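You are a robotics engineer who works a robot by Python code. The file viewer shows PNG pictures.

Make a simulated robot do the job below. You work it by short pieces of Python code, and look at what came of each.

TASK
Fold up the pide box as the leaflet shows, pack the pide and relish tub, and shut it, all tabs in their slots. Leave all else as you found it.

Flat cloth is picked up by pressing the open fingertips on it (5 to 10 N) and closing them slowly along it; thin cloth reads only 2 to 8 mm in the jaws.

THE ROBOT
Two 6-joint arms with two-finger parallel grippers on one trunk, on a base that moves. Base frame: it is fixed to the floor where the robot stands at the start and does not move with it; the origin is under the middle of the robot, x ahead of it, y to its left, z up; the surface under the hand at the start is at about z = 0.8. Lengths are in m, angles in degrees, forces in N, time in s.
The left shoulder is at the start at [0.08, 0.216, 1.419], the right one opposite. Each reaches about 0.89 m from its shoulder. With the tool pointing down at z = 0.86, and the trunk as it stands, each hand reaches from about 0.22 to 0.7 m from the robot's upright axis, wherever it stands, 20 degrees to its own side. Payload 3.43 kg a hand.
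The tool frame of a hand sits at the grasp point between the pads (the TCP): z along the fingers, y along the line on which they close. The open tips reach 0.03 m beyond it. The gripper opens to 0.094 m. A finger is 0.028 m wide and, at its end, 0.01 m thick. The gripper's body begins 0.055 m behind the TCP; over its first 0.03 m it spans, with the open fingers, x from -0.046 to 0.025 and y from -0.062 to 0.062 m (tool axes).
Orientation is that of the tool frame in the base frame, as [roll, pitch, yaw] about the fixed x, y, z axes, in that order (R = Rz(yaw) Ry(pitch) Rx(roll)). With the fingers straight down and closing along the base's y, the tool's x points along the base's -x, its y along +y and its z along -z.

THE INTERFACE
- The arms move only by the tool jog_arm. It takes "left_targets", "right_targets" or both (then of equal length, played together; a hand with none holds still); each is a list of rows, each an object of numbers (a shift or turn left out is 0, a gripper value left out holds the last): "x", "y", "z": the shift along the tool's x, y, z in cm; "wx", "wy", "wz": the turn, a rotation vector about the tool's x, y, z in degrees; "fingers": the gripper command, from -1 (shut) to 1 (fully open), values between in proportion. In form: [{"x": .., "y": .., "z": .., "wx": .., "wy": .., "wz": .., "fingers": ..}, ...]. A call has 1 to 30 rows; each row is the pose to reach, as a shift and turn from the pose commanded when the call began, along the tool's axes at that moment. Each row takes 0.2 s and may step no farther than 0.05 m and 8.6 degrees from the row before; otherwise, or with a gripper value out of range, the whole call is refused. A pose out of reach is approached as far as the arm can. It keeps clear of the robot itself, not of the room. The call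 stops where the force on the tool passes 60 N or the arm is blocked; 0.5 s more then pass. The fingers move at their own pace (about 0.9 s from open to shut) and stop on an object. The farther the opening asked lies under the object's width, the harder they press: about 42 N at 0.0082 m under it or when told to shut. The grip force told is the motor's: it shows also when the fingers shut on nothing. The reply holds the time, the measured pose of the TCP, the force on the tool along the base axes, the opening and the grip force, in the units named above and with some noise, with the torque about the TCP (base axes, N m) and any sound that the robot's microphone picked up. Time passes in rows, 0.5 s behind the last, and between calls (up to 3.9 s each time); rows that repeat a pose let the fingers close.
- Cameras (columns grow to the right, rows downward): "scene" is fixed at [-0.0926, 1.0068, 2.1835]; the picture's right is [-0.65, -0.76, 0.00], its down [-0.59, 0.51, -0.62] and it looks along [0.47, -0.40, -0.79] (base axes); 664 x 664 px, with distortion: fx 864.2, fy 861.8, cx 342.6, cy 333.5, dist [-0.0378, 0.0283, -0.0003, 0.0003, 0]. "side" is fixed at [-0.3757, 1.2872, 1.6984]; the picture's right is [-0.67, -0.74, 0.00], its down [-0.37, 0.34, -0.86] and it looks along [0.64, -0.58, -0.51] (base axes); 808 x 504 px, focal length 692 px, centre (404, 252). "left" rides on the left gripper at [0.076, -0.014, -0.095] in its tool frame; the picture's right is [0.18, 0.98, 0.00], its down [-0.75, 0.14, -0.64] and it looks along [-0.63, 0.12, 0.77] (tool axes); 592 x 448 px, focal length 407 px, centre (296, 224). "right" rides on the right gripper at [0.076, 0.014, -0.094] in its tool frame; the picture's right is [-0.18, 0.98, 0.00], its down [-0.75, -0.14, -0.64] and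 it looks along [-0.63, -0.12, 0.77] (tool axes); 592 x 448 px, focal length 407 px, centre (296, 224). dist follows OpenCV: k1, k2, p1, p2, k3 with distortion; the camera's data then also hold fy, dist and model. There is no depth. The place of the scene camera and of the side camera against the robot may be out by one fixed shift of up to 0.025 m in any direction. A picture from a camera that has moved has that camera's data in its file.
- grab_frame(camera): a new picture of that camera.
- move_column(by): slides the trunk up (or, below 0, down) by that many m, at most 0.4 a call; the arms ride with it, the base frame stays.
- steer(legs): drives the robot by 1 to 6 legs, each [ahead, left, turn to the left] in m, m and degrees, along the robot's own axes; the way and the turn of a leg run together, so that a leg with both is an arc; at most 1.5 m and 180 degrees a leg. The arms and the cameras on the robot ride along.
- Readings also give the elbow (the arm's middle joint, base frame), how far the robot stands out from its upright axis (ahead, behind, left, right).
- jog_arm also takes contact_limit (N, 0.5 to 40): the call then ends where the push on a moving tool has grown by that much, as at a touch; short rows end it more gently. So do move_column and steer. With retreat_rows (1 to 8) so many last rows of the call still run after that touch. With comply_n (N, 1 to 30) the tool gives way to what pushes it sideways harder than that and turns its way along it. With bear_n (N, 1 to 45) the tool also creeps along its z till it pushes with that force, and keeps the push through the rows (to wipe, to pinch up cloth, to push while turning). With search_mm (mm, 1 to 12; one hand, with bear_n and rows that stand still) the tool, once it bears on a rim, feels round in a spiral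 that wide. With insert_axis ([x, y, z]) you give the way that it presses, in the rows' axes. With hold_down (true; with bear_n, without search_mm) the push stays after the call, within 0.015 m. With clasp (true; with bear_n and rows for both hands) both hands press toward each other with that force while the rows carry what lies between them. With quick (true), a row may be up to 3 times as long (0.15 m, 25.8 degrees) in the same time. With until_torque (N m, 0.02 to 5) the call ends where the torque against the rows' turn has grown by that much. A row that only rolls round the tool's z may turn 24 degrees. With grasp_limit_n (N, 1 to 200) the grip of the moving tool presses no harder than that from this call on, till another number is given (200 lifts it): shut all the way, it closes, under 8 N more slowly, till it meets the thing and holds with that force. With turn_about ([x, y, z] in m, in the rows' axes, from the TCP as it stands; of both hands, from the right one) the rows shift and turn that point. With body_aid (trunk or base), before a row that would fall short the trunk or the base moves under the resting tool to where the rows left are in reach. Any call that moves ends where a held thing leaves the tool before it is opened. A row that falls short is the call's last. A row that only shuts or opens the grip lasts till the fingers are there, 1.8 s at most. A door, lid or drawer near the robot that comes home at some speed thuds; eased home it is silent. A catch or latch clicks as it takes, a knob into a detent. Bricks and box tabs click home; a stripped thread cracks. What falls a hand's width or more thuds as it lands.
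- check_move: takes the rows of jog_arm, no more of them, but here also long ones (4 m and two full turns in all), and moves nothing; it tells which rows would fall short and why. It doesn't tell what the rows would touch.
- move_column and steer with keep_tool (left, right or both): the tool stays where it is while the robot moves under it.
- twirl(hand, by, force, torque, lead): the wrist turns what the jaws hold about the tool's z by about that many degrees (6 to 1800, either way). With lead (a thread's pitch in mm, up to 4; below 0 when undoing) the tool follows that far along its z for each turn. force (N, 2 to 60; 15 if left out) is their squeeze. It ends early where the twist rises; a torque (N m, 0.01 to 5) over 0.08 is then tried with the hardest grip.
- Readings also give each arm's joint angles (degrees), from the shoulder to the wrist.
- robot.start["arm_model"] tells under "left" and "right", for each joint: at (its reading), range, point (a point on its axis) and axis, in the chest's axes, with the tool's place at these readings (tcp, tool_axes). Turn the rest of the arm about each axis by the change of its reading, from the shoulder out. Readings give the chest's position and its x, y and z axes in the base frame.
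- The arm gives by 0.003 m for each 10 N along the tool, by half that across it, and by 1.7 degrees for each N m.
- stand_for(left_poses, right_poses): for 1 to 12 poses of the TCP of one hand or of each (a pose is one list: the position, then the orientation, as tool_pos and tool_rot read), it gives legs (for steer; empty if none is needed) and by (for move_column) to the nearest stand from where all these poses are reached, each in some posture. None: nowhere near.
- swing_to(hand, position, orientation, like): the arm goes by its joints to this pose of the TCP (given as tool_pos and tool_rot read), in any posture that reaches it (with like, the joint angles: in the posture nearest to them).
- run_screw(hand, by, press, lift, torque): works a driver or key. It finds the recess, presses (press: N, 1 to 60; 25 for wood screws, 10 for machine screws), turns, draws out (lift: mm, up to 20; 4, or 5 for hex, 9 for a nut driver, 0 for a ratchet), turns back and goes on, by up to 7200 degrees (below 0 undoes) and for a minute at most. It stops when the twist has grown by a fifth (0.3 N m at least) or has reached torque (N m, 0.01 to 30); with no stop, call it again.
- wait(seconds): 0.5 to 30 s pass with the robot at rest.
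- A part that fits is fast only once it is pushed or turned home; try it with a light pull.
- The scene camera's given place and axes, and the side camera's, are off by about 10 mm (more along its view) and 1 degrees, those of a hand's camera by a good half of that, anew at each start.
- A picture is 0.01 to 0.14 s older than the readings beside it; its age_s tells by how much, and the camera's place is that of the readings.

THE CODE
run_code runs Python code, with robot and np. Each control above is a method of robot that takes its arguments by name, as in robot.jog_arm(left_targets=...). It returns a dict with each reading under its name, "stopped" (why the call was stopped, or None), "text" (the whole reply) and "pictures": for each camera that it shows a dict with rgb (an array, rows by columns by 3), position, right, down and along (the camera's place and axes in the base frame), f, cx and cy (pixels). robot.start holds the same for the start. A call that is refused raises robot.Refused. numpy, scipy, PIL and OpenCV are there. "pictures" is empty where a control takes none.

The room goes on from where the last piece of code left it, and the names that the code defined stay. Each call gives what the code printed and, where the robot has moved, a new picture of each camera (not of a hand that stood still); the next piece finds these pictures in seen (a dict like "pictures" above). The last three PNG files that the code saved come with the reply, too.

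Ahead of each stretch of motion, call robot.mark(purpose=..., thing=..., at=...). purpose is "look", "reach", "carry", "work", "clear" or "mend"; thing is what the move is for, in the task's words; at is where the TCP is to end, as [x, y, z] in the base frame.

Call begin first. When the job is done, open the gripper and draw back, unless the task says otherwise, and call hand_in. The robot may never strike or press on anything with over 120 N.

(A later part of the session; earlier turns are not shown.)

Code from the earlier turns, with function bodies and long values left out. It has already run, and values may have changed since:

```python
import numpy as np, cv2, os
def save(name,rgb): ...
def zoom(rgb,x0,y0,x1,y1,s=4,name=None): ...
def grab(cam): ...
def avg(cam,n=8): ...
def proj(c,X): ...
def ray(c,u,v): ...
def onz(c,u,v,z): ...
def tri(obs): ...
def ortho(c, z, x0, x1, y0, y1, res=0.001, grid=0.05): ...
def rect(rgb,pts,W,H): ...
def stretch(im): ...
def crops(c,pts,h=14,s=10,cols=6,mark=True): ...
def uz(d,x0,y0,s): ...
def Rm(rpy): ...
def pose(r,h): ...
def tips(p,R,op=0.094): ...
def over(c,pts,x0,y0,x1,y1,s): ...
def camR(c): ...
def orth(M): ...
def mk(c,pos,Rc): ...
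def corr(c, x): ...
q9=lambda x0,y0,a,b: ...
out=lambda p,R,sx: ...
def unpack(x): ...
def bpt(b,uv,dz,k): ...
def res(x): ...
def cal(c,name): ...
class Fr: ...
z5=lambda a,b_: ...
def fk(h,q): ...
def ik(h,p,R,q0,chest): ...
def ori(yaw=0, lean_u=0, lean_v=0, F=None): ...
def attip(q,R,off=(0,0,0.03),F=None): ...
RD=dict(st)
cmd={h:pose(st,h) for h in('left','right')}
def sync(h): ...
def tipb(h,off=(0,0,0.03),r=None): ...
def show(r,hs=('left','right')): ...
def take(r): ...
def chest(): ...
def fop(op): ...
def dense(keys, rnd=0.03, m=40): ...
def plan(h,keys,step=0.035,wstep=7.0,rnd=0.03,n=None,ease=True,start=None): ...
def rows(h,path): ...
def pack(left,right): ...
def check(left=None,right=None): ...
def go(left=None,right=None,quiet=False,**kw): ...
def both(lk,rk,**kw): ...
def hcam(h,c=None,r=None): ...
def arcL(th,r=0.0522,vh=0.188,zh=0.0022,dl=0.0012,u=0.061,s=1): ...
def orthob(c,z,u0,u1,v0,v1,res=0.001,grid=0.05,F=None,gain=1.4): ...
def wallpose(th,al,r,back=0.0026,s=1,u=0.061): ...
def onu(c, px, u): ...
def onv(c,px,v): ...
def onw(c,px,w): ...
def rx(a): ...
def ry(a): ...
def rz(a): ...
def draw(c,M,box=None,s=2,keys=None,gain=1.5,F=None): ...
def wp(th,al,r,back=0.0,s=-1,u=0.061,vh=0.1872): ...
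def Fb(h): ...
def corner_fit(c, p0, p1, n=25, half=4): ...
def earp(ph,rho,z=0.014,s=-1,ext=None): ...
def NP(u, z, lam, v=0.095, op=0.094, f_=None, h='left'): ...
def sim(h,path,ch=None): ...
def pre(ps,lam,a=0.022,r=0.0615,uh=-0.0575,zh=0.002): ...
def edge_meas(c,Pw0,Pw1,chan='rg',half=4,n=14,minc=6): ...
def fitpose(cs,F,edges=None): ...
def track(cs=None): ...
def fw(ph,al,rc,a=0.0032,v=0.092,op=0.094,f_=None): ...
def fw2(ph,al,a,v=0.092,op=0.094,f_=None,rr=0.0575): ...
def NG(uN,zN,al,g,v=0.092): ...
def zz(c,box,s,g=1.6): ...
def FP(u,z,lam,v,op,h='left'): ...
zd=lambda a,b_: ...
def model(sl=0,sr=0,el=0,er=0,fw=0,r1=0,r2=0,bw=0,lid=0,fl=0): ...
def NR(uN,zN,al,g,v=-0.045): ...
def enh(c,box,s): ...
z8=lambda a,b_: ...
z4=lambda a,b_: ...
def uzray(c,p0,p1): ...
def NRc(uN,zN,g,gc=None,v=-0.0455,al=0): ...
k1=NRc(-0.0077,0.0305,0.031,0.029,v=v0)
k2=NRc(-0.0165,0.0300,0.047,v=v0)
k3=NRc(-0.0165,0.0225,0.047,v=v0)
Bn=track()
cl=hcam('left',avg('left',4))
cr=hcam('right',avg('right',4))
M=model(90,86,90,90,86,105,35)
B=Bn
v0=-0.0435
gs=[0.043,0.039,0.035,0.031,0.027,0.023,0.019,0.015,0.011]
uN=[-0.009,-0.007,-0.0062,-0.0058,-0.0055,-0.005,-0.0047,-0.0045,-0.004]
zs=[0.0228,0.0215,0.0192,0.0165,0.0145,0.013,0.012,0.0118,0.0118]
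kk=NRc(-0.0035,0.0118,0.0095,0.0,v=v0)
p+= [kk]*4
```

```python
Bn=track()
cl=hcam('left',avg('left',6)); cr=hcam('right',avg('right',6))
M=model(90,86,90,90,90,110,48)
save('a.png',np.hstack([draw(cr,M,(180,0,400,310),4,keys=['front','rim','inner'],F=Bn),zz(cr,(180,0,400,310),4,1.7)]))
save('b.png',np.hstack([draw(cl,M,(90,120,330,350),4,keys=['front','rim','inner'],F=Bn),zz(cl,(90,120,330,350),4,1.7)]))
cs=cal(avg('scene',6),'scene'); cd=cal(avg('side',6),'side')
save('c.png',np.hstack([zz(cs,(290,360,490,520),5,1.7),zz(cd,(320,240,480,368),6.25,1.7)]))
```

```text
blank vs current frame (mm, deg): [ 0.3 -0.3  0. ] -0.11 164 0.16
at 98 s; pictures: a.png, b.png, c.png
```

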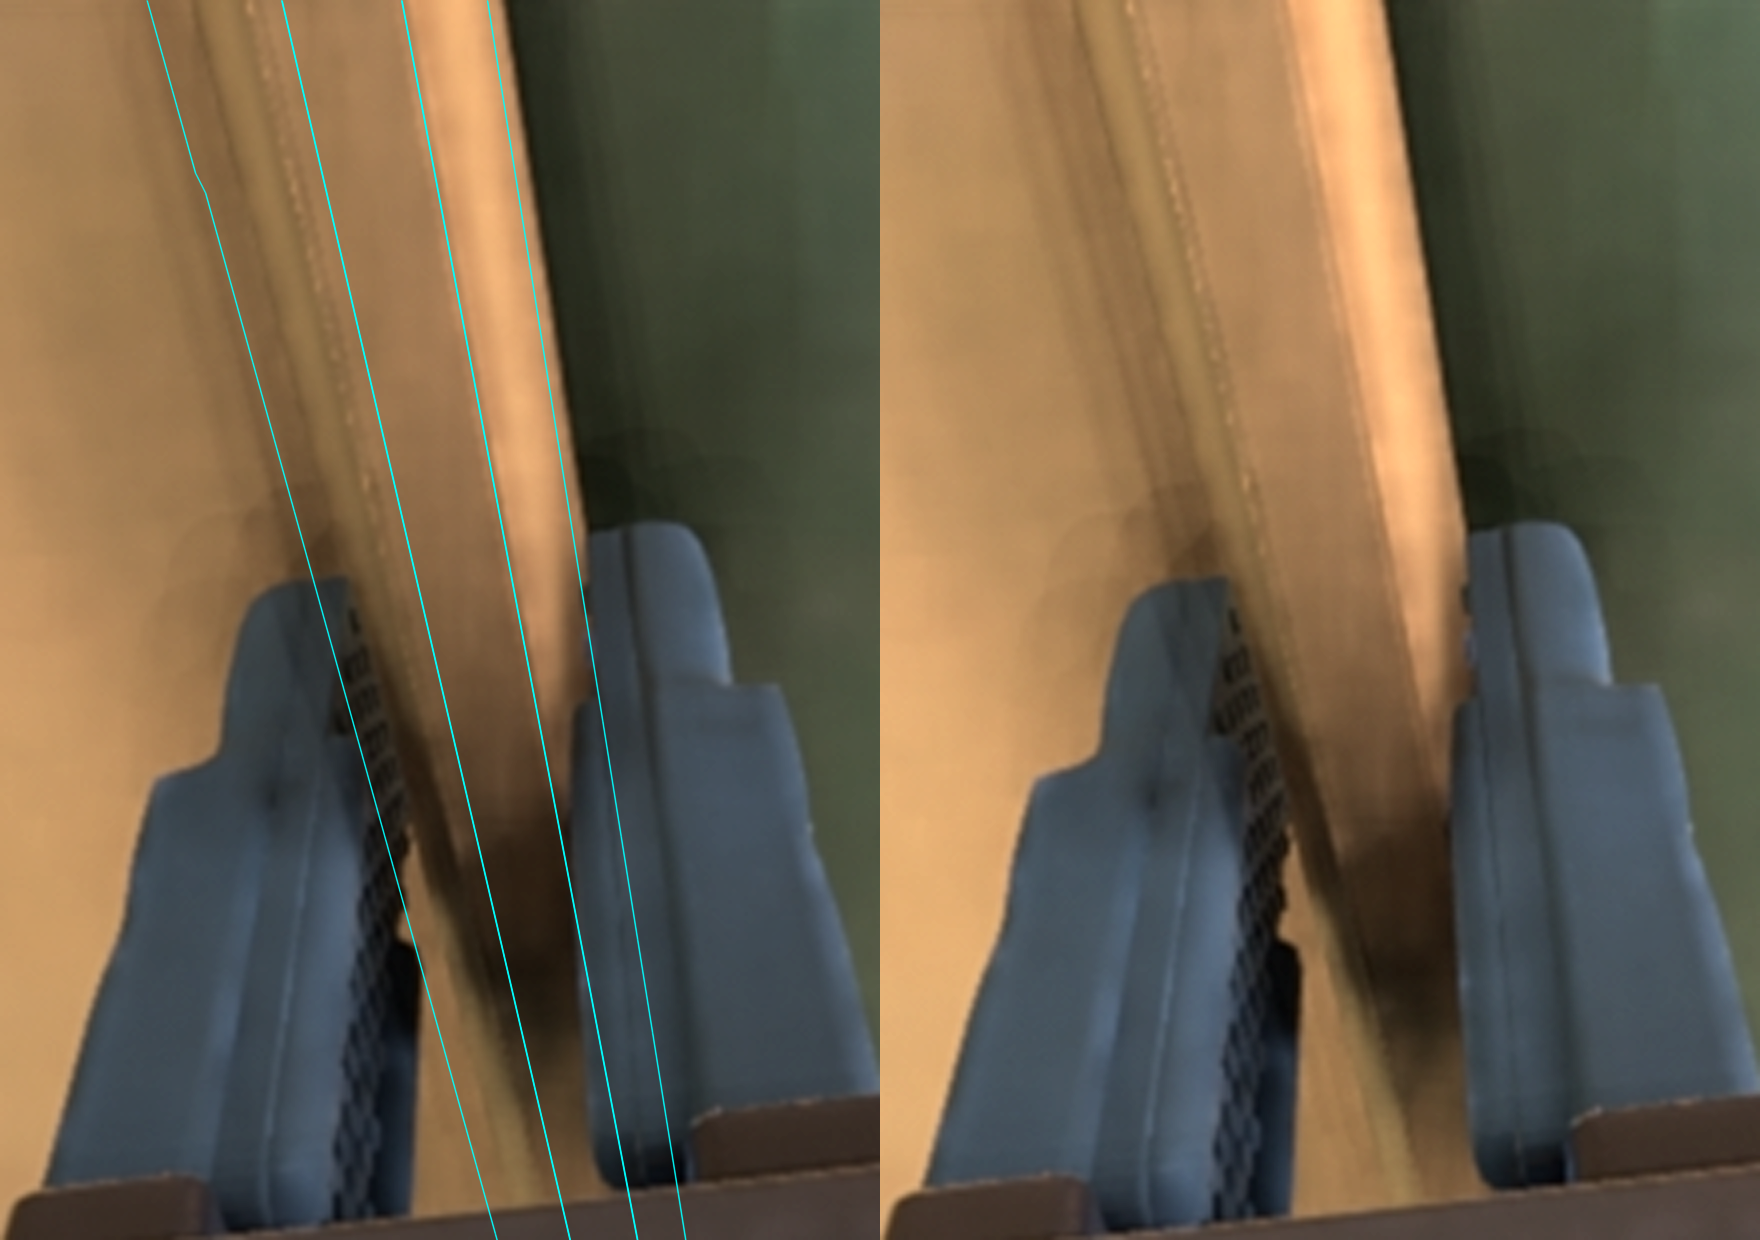

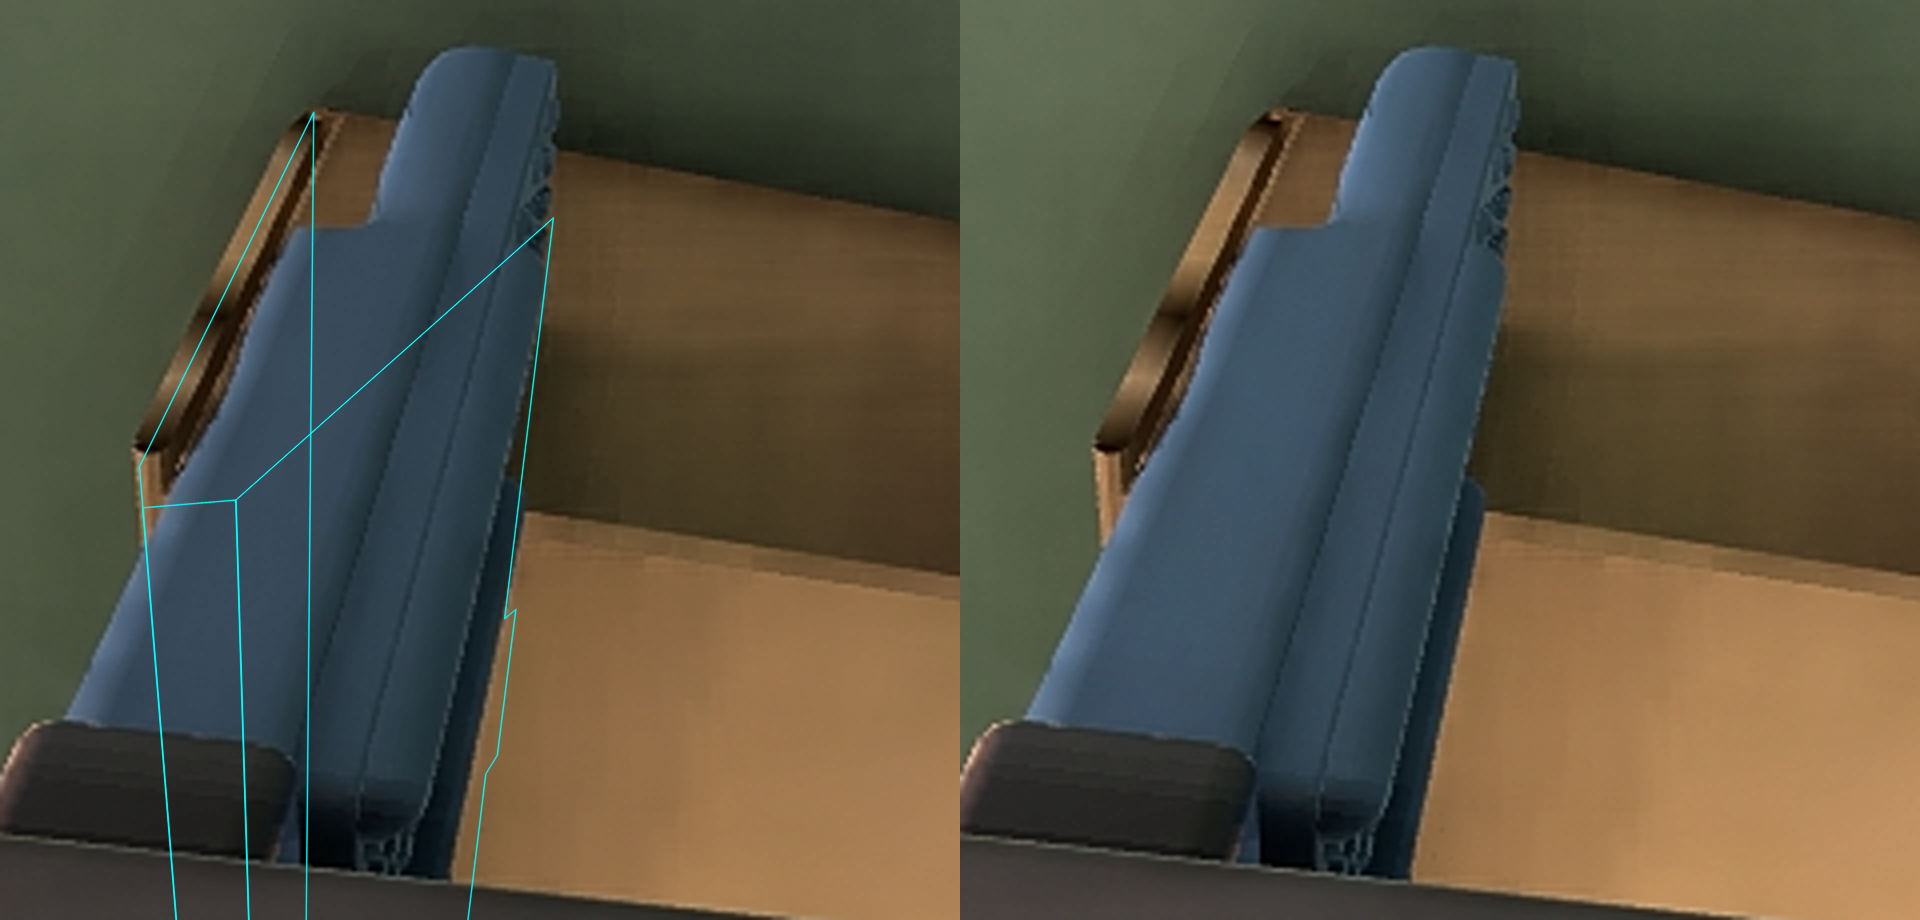

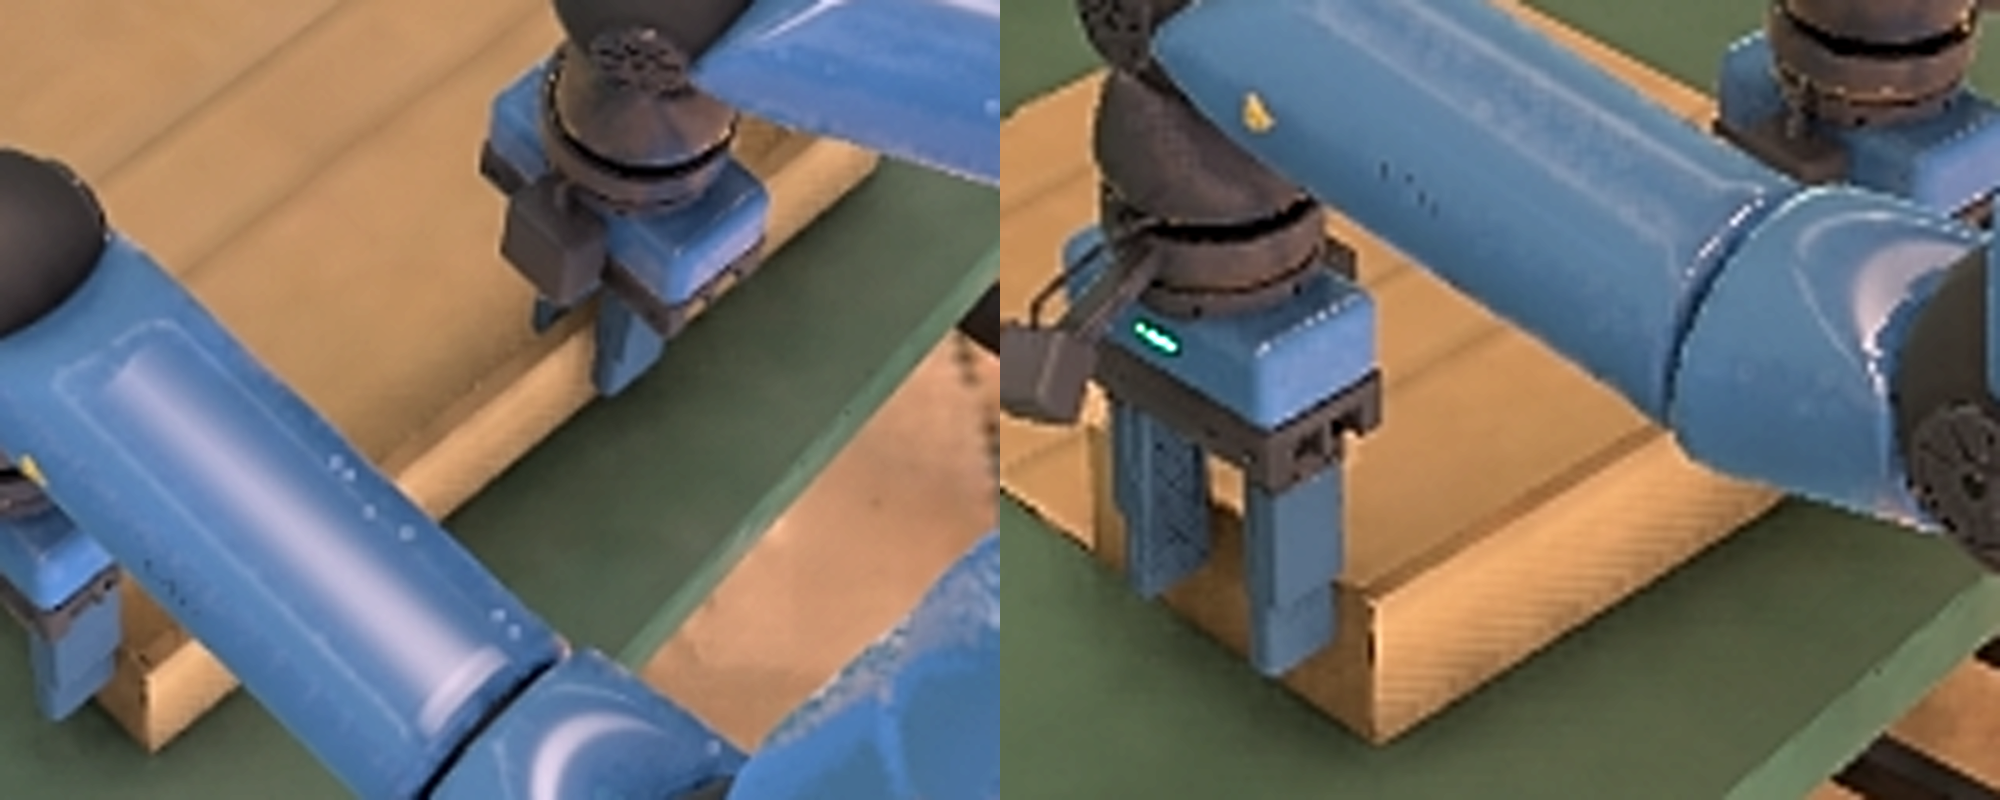

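```python
B=Bn
LY=ori(-90); RY=ori(90)
vL=0.13
t0=B.b(cmd['left'][0]+cmd['left'][1]@np.array([0,0,0.03])); print(t0)
keys=[(attip((t0[0],t0[1]+0.003,0.076),LY),LY,fop(0.048)),
      (attip((0.011,vL,0.080),LY),LY,fop(0.046)),
      (attip((0.0105,vL,0.045),LY),LY,fop(0.044)),
      (attip((0.0105,vL,0.0055),LY),LY,fop(0.044))]
p=plan('left',keys,step=0.025,rnd=0.012)
print(len(p)); 
for k in p: print(np.round(B.b(k[0]+k[1]@np.array([0,0,0.03]))*1000,1))
check(left=p)
```

```text
[0.05053236 0.20431353 0.033     ]
10
[ 50.5 205.1  44. ]
[ 50.5 206.5  66. ]
[ 43.  192.5  76.8]
[ 32.9 172.9  77.8]
[ 22.9 153.3  78.8]
[ 13.  133.9  77.9]
[ 10.7 130.   57.3]
[ 10.5 130.   35.3]
[ 10.5 130.   13.2]
[ 10.5 130.    5.5]
every row is in reach
at 98 s; pictures: scene, side
```

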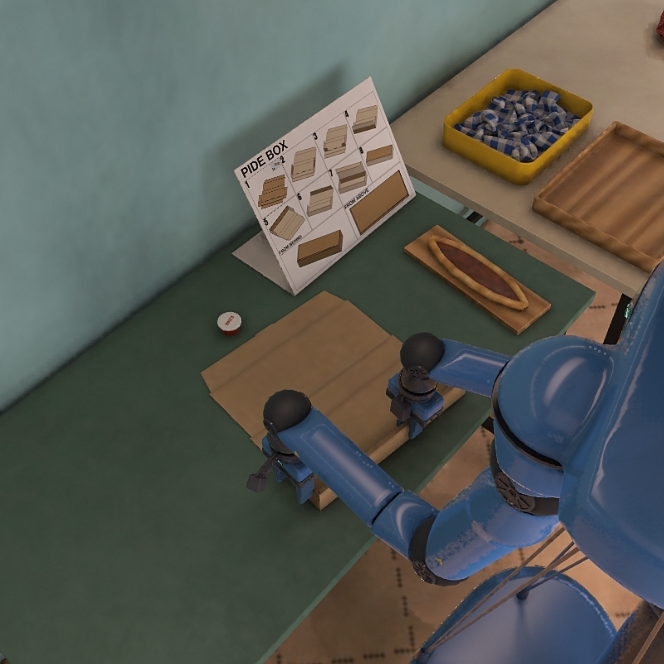

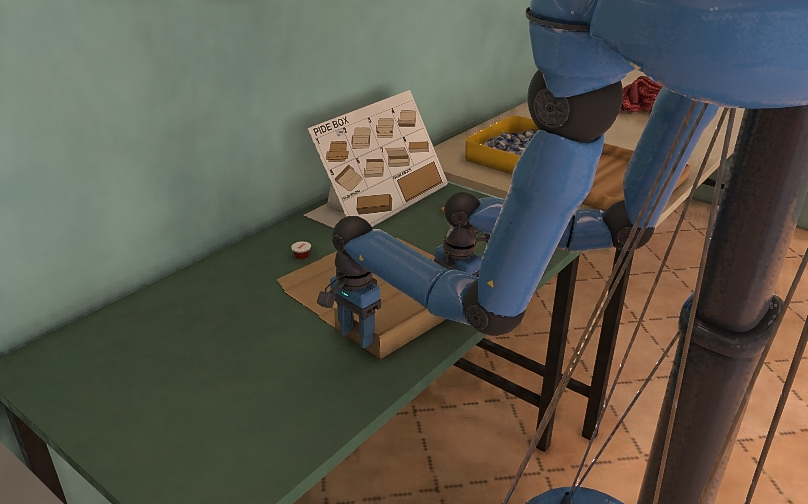

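```python
robot.mark(purpose='reach',thing='inner wall of the pide box',at=list(map(float,p[-1][0])))
r=go(left=p)
cl=hcam('left',avg('left',6))
M=model(90,86,90,90,90,102,61.5)
save('a.png',np.hstack([draw(cl,M,(160,0,460,400),3,keys=['front','rim','inner']),zz(cl,(160,0,460,400),3,1.9)]))
```

```text
t 100.8 stopped: None
  > left joints allow a turn about the tool's z of: [90.0, -250.0]
 left  tip(box) [  8.5 127.4   8.9] cmd-err [-2.1 -2.5  3.4] rot-err [-0.2 -0.2  0.1] F(box) [-0.4 -0.2  0.1] T [-0.03  0.02  0.01] open 0.0441 grip 0.1
 right tip(box) [  6.1 -42.2  19.5] cmd-err [3.7 1.  7.7] rot-err [ 0.1 -2.6 -0.2] F(box) [ 4.4 -1.4 14.3] T [-0.08 -1.46 -0.03] open 0.02 grip 37.0
at 101 s; pictures: scene, left, side, a.png
```

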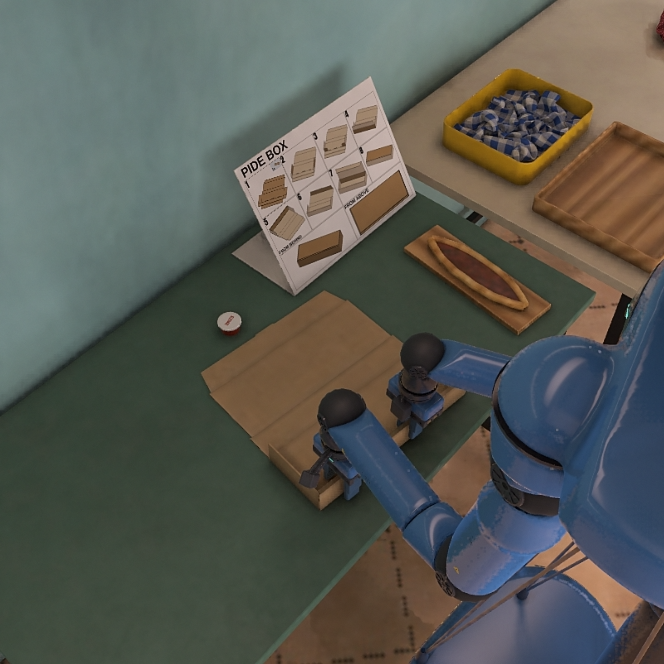

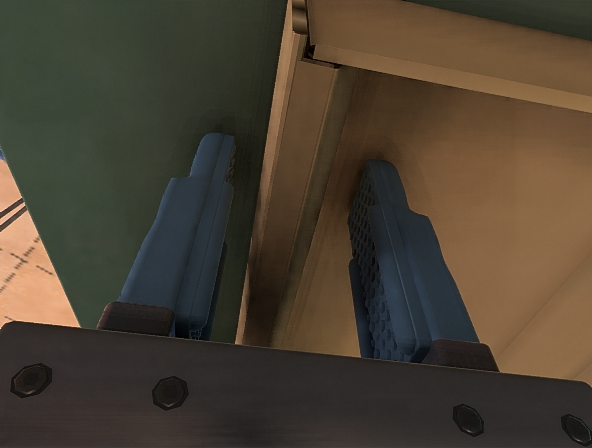

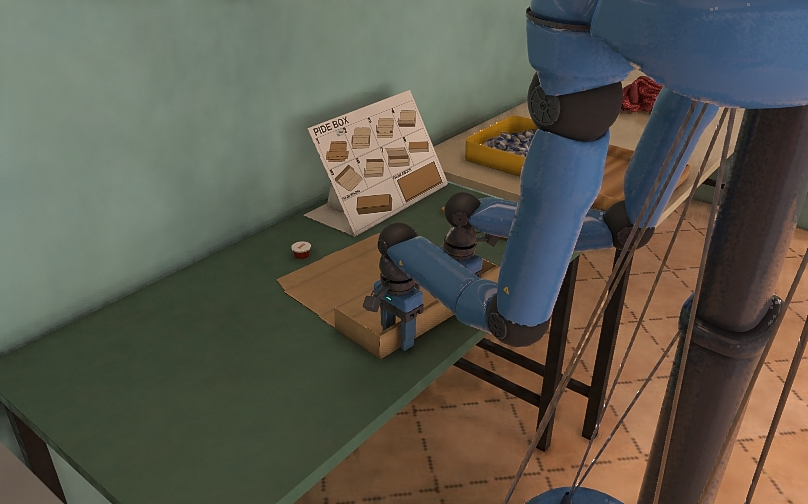

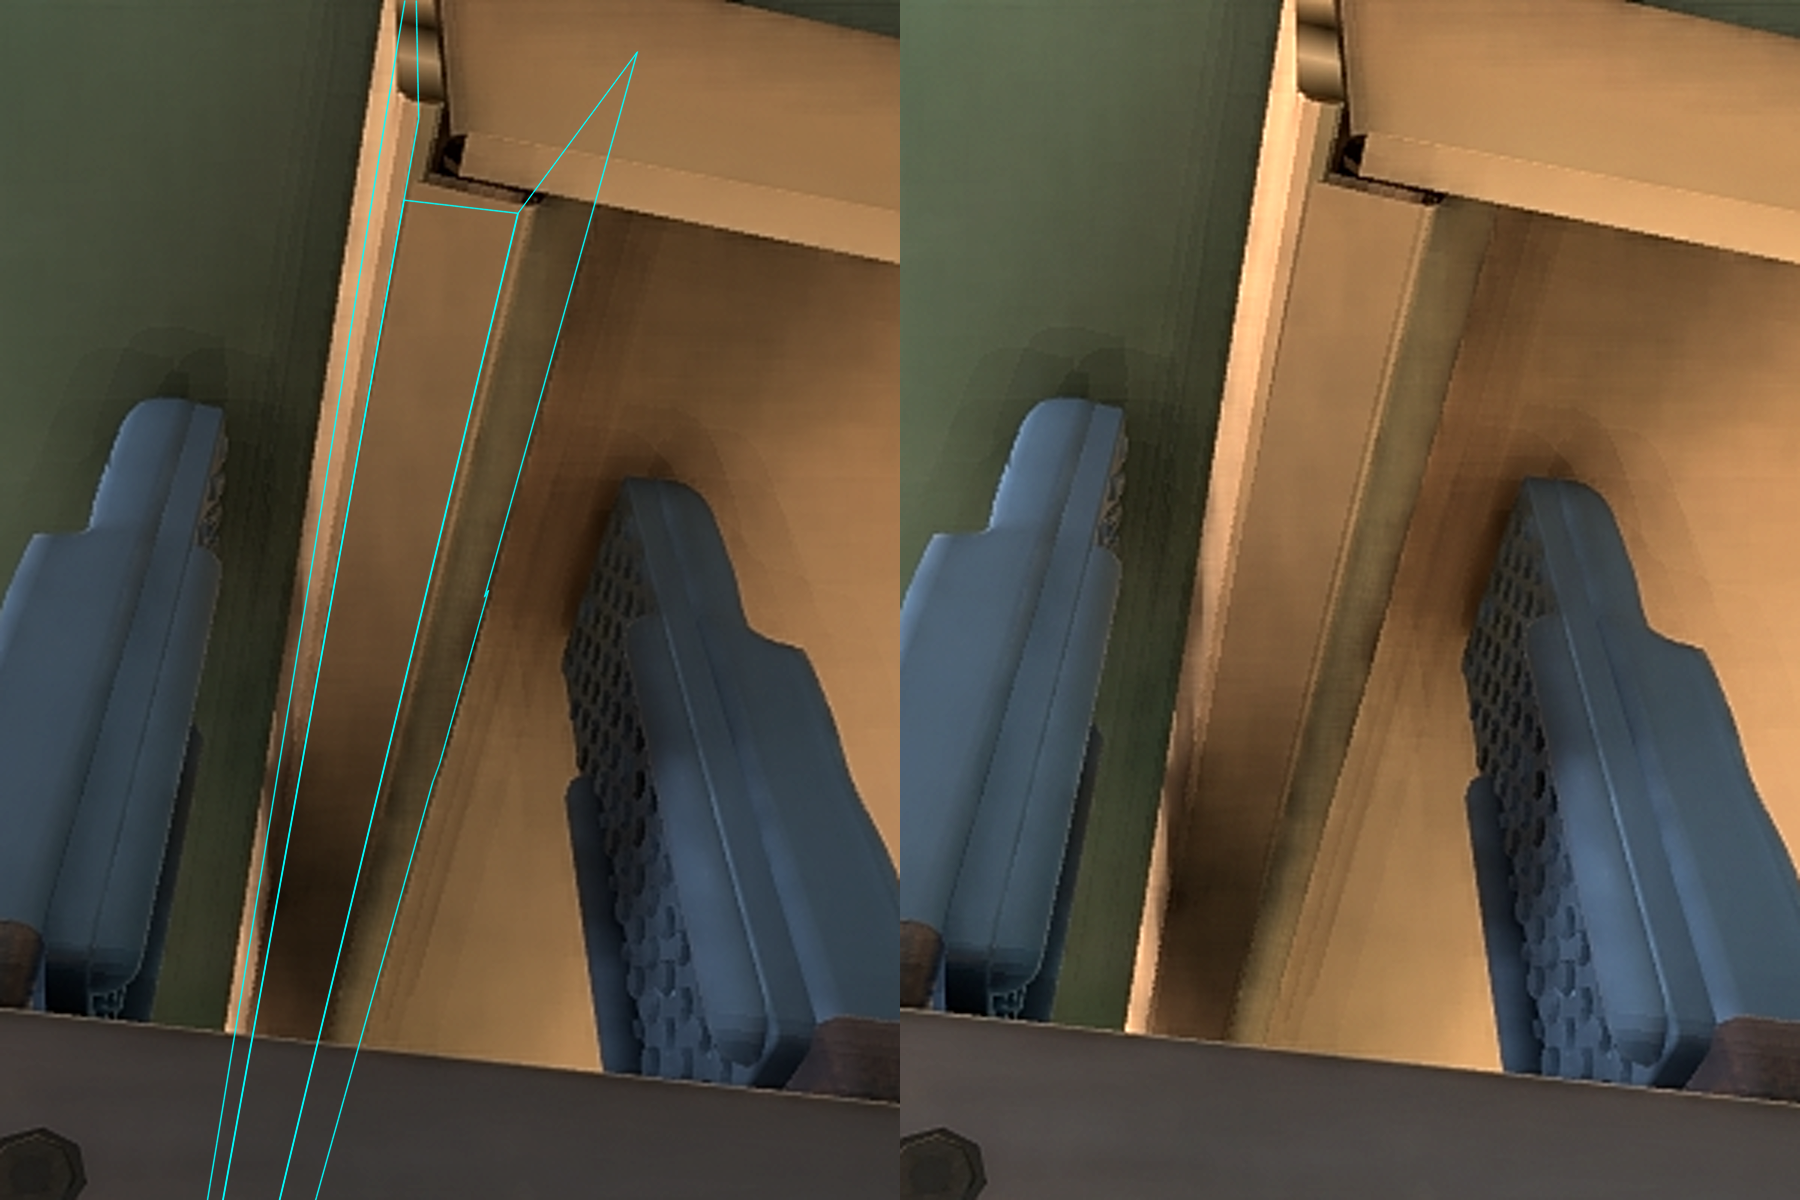

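```python
r=robot.grab_frame(camera='left'); print([k for k in r.keys()]); 
if 'left_tool_pos' in r: take(r); show(r)
```

```text
['stopped', 'text', 'taken', 'pictures']
at 101 s; pictures: none, as the robot has not moved
```

```python
def tipc(h,n=6,off=(0,0,0.03)):
    ps=[]
    c0=robot.start['pictures'][h]; p0,R0=pose(robot.start,h)
    Rc0=np.array([c0['right'],c0['down'],c0['along']]).T
    Rrel=R0.T@Rc0; prel=R0.T@(np.array(c0['position'])-p0)
    for i in range(n):
        c=grab(h); Rc=np.array([c['right'],c['down'],c['along']]).T
        R=Rc@Rrel.T; p=np.array(c['position'])-R@prel
        ps.append(B.b(p+R@np.array(off)))
    return np.mean(ps,0)
print(np.round(tipc('left')*1000,1), np.round(tipc('right')*1000,1))
```

```text
[  6.6 124.8   7.3] [  3.2 -42.1  18.9]
at 101 s; pictures: none, as the robot has not moved
```

```python
def LK(uc,z,g,v=0.13,R=None): 
    R=LY if R is None else R
    return (attip((uc,v,z),R),R,fop(g))
def RK(uc,z,g,v=-0.0435,R=None):
    R=RY if R is None else R
    return (attip((uc,v,z),R),R,fop(g))
r0=(cmd['right'][0],cmd['right'][1],-1.0)
pl=[LK(0.0108,0.0040,0.036),LK(0.0108,0.0035,0.028),LK(0.0108,0.0035,0.022),LK(0.0108,0.0035,0.022),LK(0.0105,0.0037,0.022),LK(0.010,0.004,0.022),
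    LK(0.008,0.004,0.016),LK(0.006,0.004,0.010),LK(0.004,0.004,0.0),LK(0.003,0.004,0.0),LK(0.003,0.004,0.0),LK(0.003,0.004,0.0),LK(0.003,0.004,0.0)]
pr=[r0,r0,r0,RK(0.005,0.017,0.032),RK(0.006,0.021,0.046)]+[RK(0.006,0.024,0.046)]*8
robot.mark(purpose='work',thing='inner wall of the pide box',at=list(map(float,pl[-1][0])))
r=go(left=pl,right=pr)
cl=hcam('left',avg('left',6)); cr=hcam('right',avg('right',6))
save('a.png',np.hstack([zz(cl,(160,0,460,400),3,1.9),zz(cr,(150,0,450,400),3,1.9)]))
```

```text
t 104.1 stopped: None
  > left_mean force: [0.73, -0.06, 4.43]
  > right_mean force: [0.0, 0.01, -0.08]
  > left joints allow a turn about the tool's z of: [90.0, -250.0]
  > right joints allow a turn about the tool's z of: [230.0, -110.0]
 left  tip(box) [  5.  127.1   4.7] cmd-err [ 1.5 -2.8  0.7] rot-err [-0.2 -1.1  0.1] F(box) [ 1.  -0.4  4.6] T [ 0.05 -0.64 -0.14] open 0.0157 grip 39.0
 right tip(box) [  6.2 -42.6  24.5] cmd-err [0.3 1.  0.5] rot-err [-0.2  0.3 -0.2] F(box) [0.1 0.2 1.1] T [-0.01  0.06  0.  ] open 0.0458 grip 0.0
at 104 s; pictures: scene, right, left, side, a.png
```

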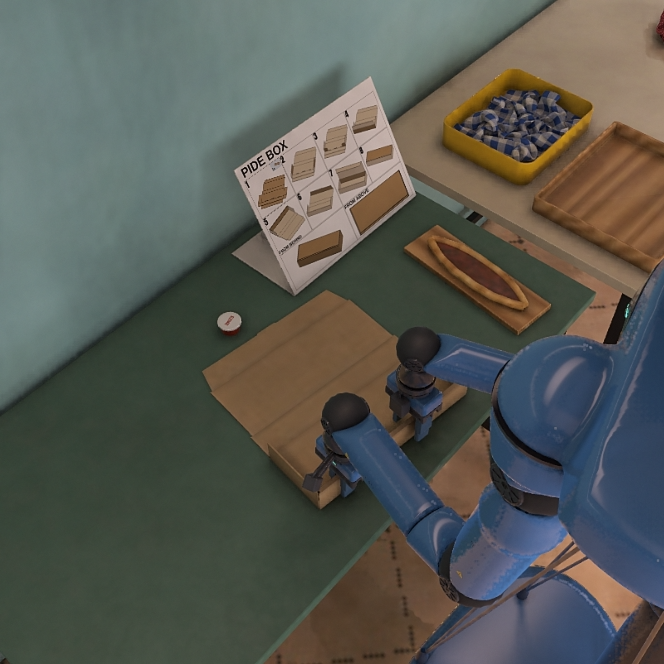

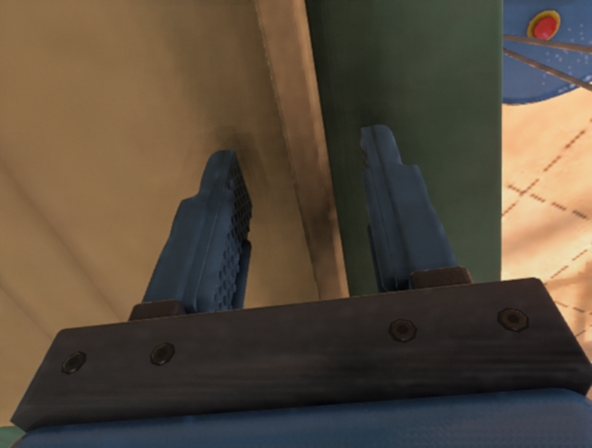

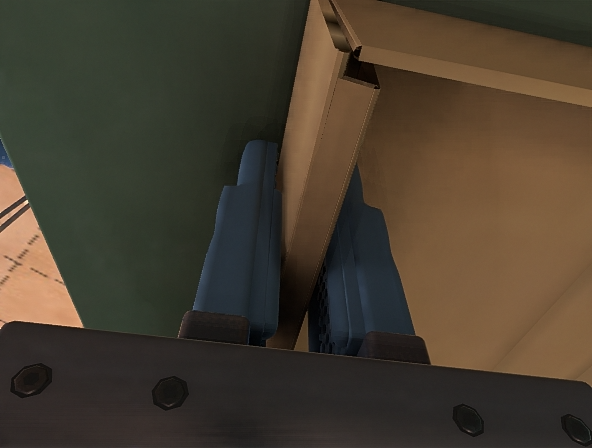

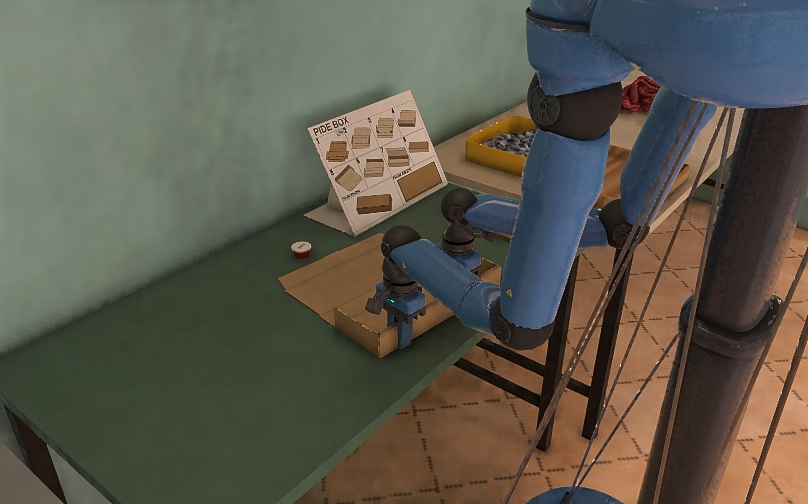

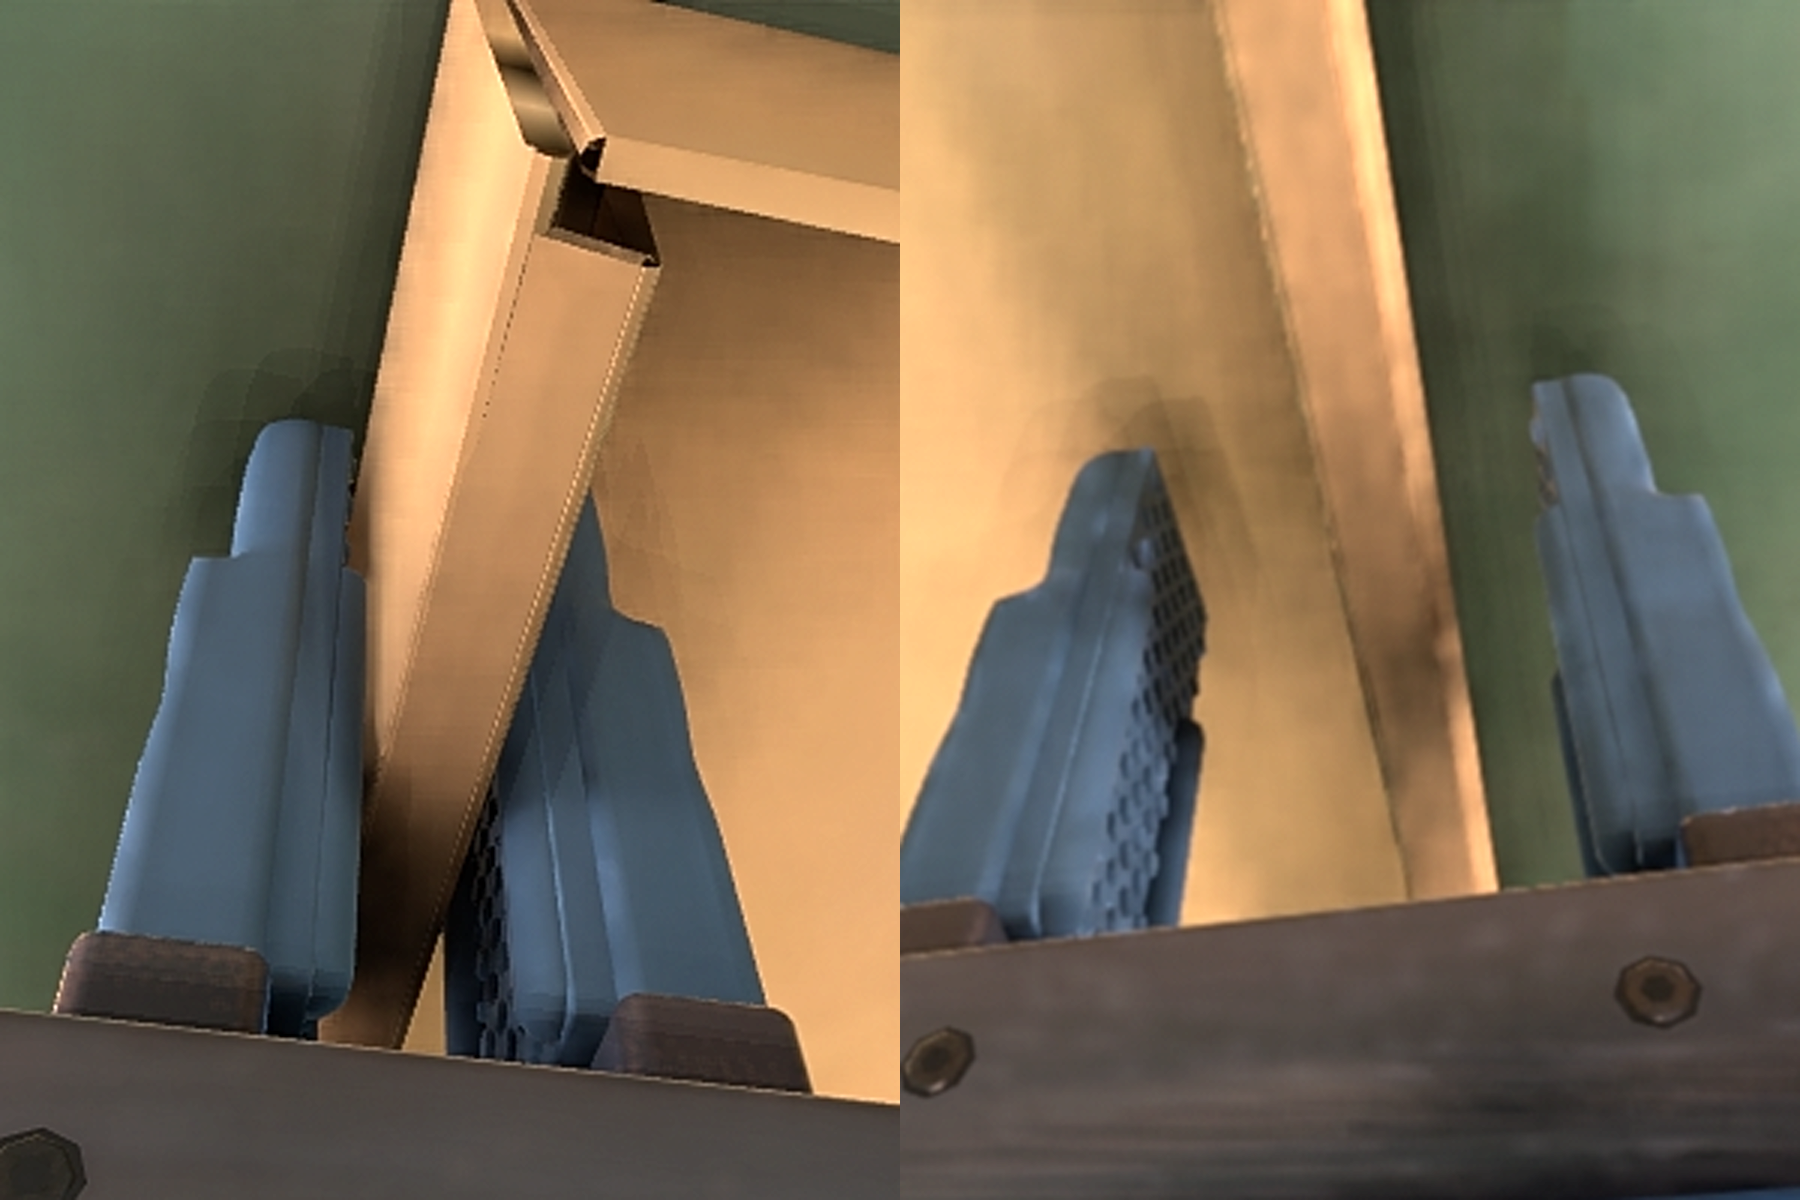

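```python
Bn=track()
cl=hcam('left',avg('left',8)); cr=hcam('right',avg('right',8))
for h in ('left','right'):
    p_,R_=pose(RD,h); op=RD[h+'_opening']
    print(h,[np.round(Bn.b(p_+R_@np.array([0,s*op/2,0.03]))*1000,1) for s in (-1,1)], np.round(Bn.b(hcam(h)['position'])*1000,1))
M=model(90,86,90,90,92,75,103)
save('a.png',np.hstack([draw(cl,M,(270,0,420,140),6,keys=['front','rim','inner','sideL'],F=Bn,gain=1.8),zz(cl,(270,0,420,140),6,2.2)]))
save('b.png',np.hstack([draw(cr,M,(220,0,400,310),4,keys=['front','rim','inner'],F=Bn),zz(cr,(220,0,400,310),4,1.6)]))
cs=cal(avg('scene',6),'scene'); cd=cal(avg('side',6),'side')
save('c.png',np.hstack([zz(cs,(290,360,490,520),5,1.7),zz(cd,(320,240,480,368),6.25,1.7)]))
```

```text
blank vs current frame (mm, deg): [-0.5 -0.7  0. ] -0.56 174 0.14
left [array([ -3.6, 127.7,   4.6]), array([ 12.1, 127.9,   4.9])] [-13.  207.1 124.4]
right [array([ 30. , -41.7,  24.4]), array([-15.8, -42. ,  24.6])] [  -6.1 -124.8  157.2]
at 104 s; pictures: a.png, b.png, c.png
```

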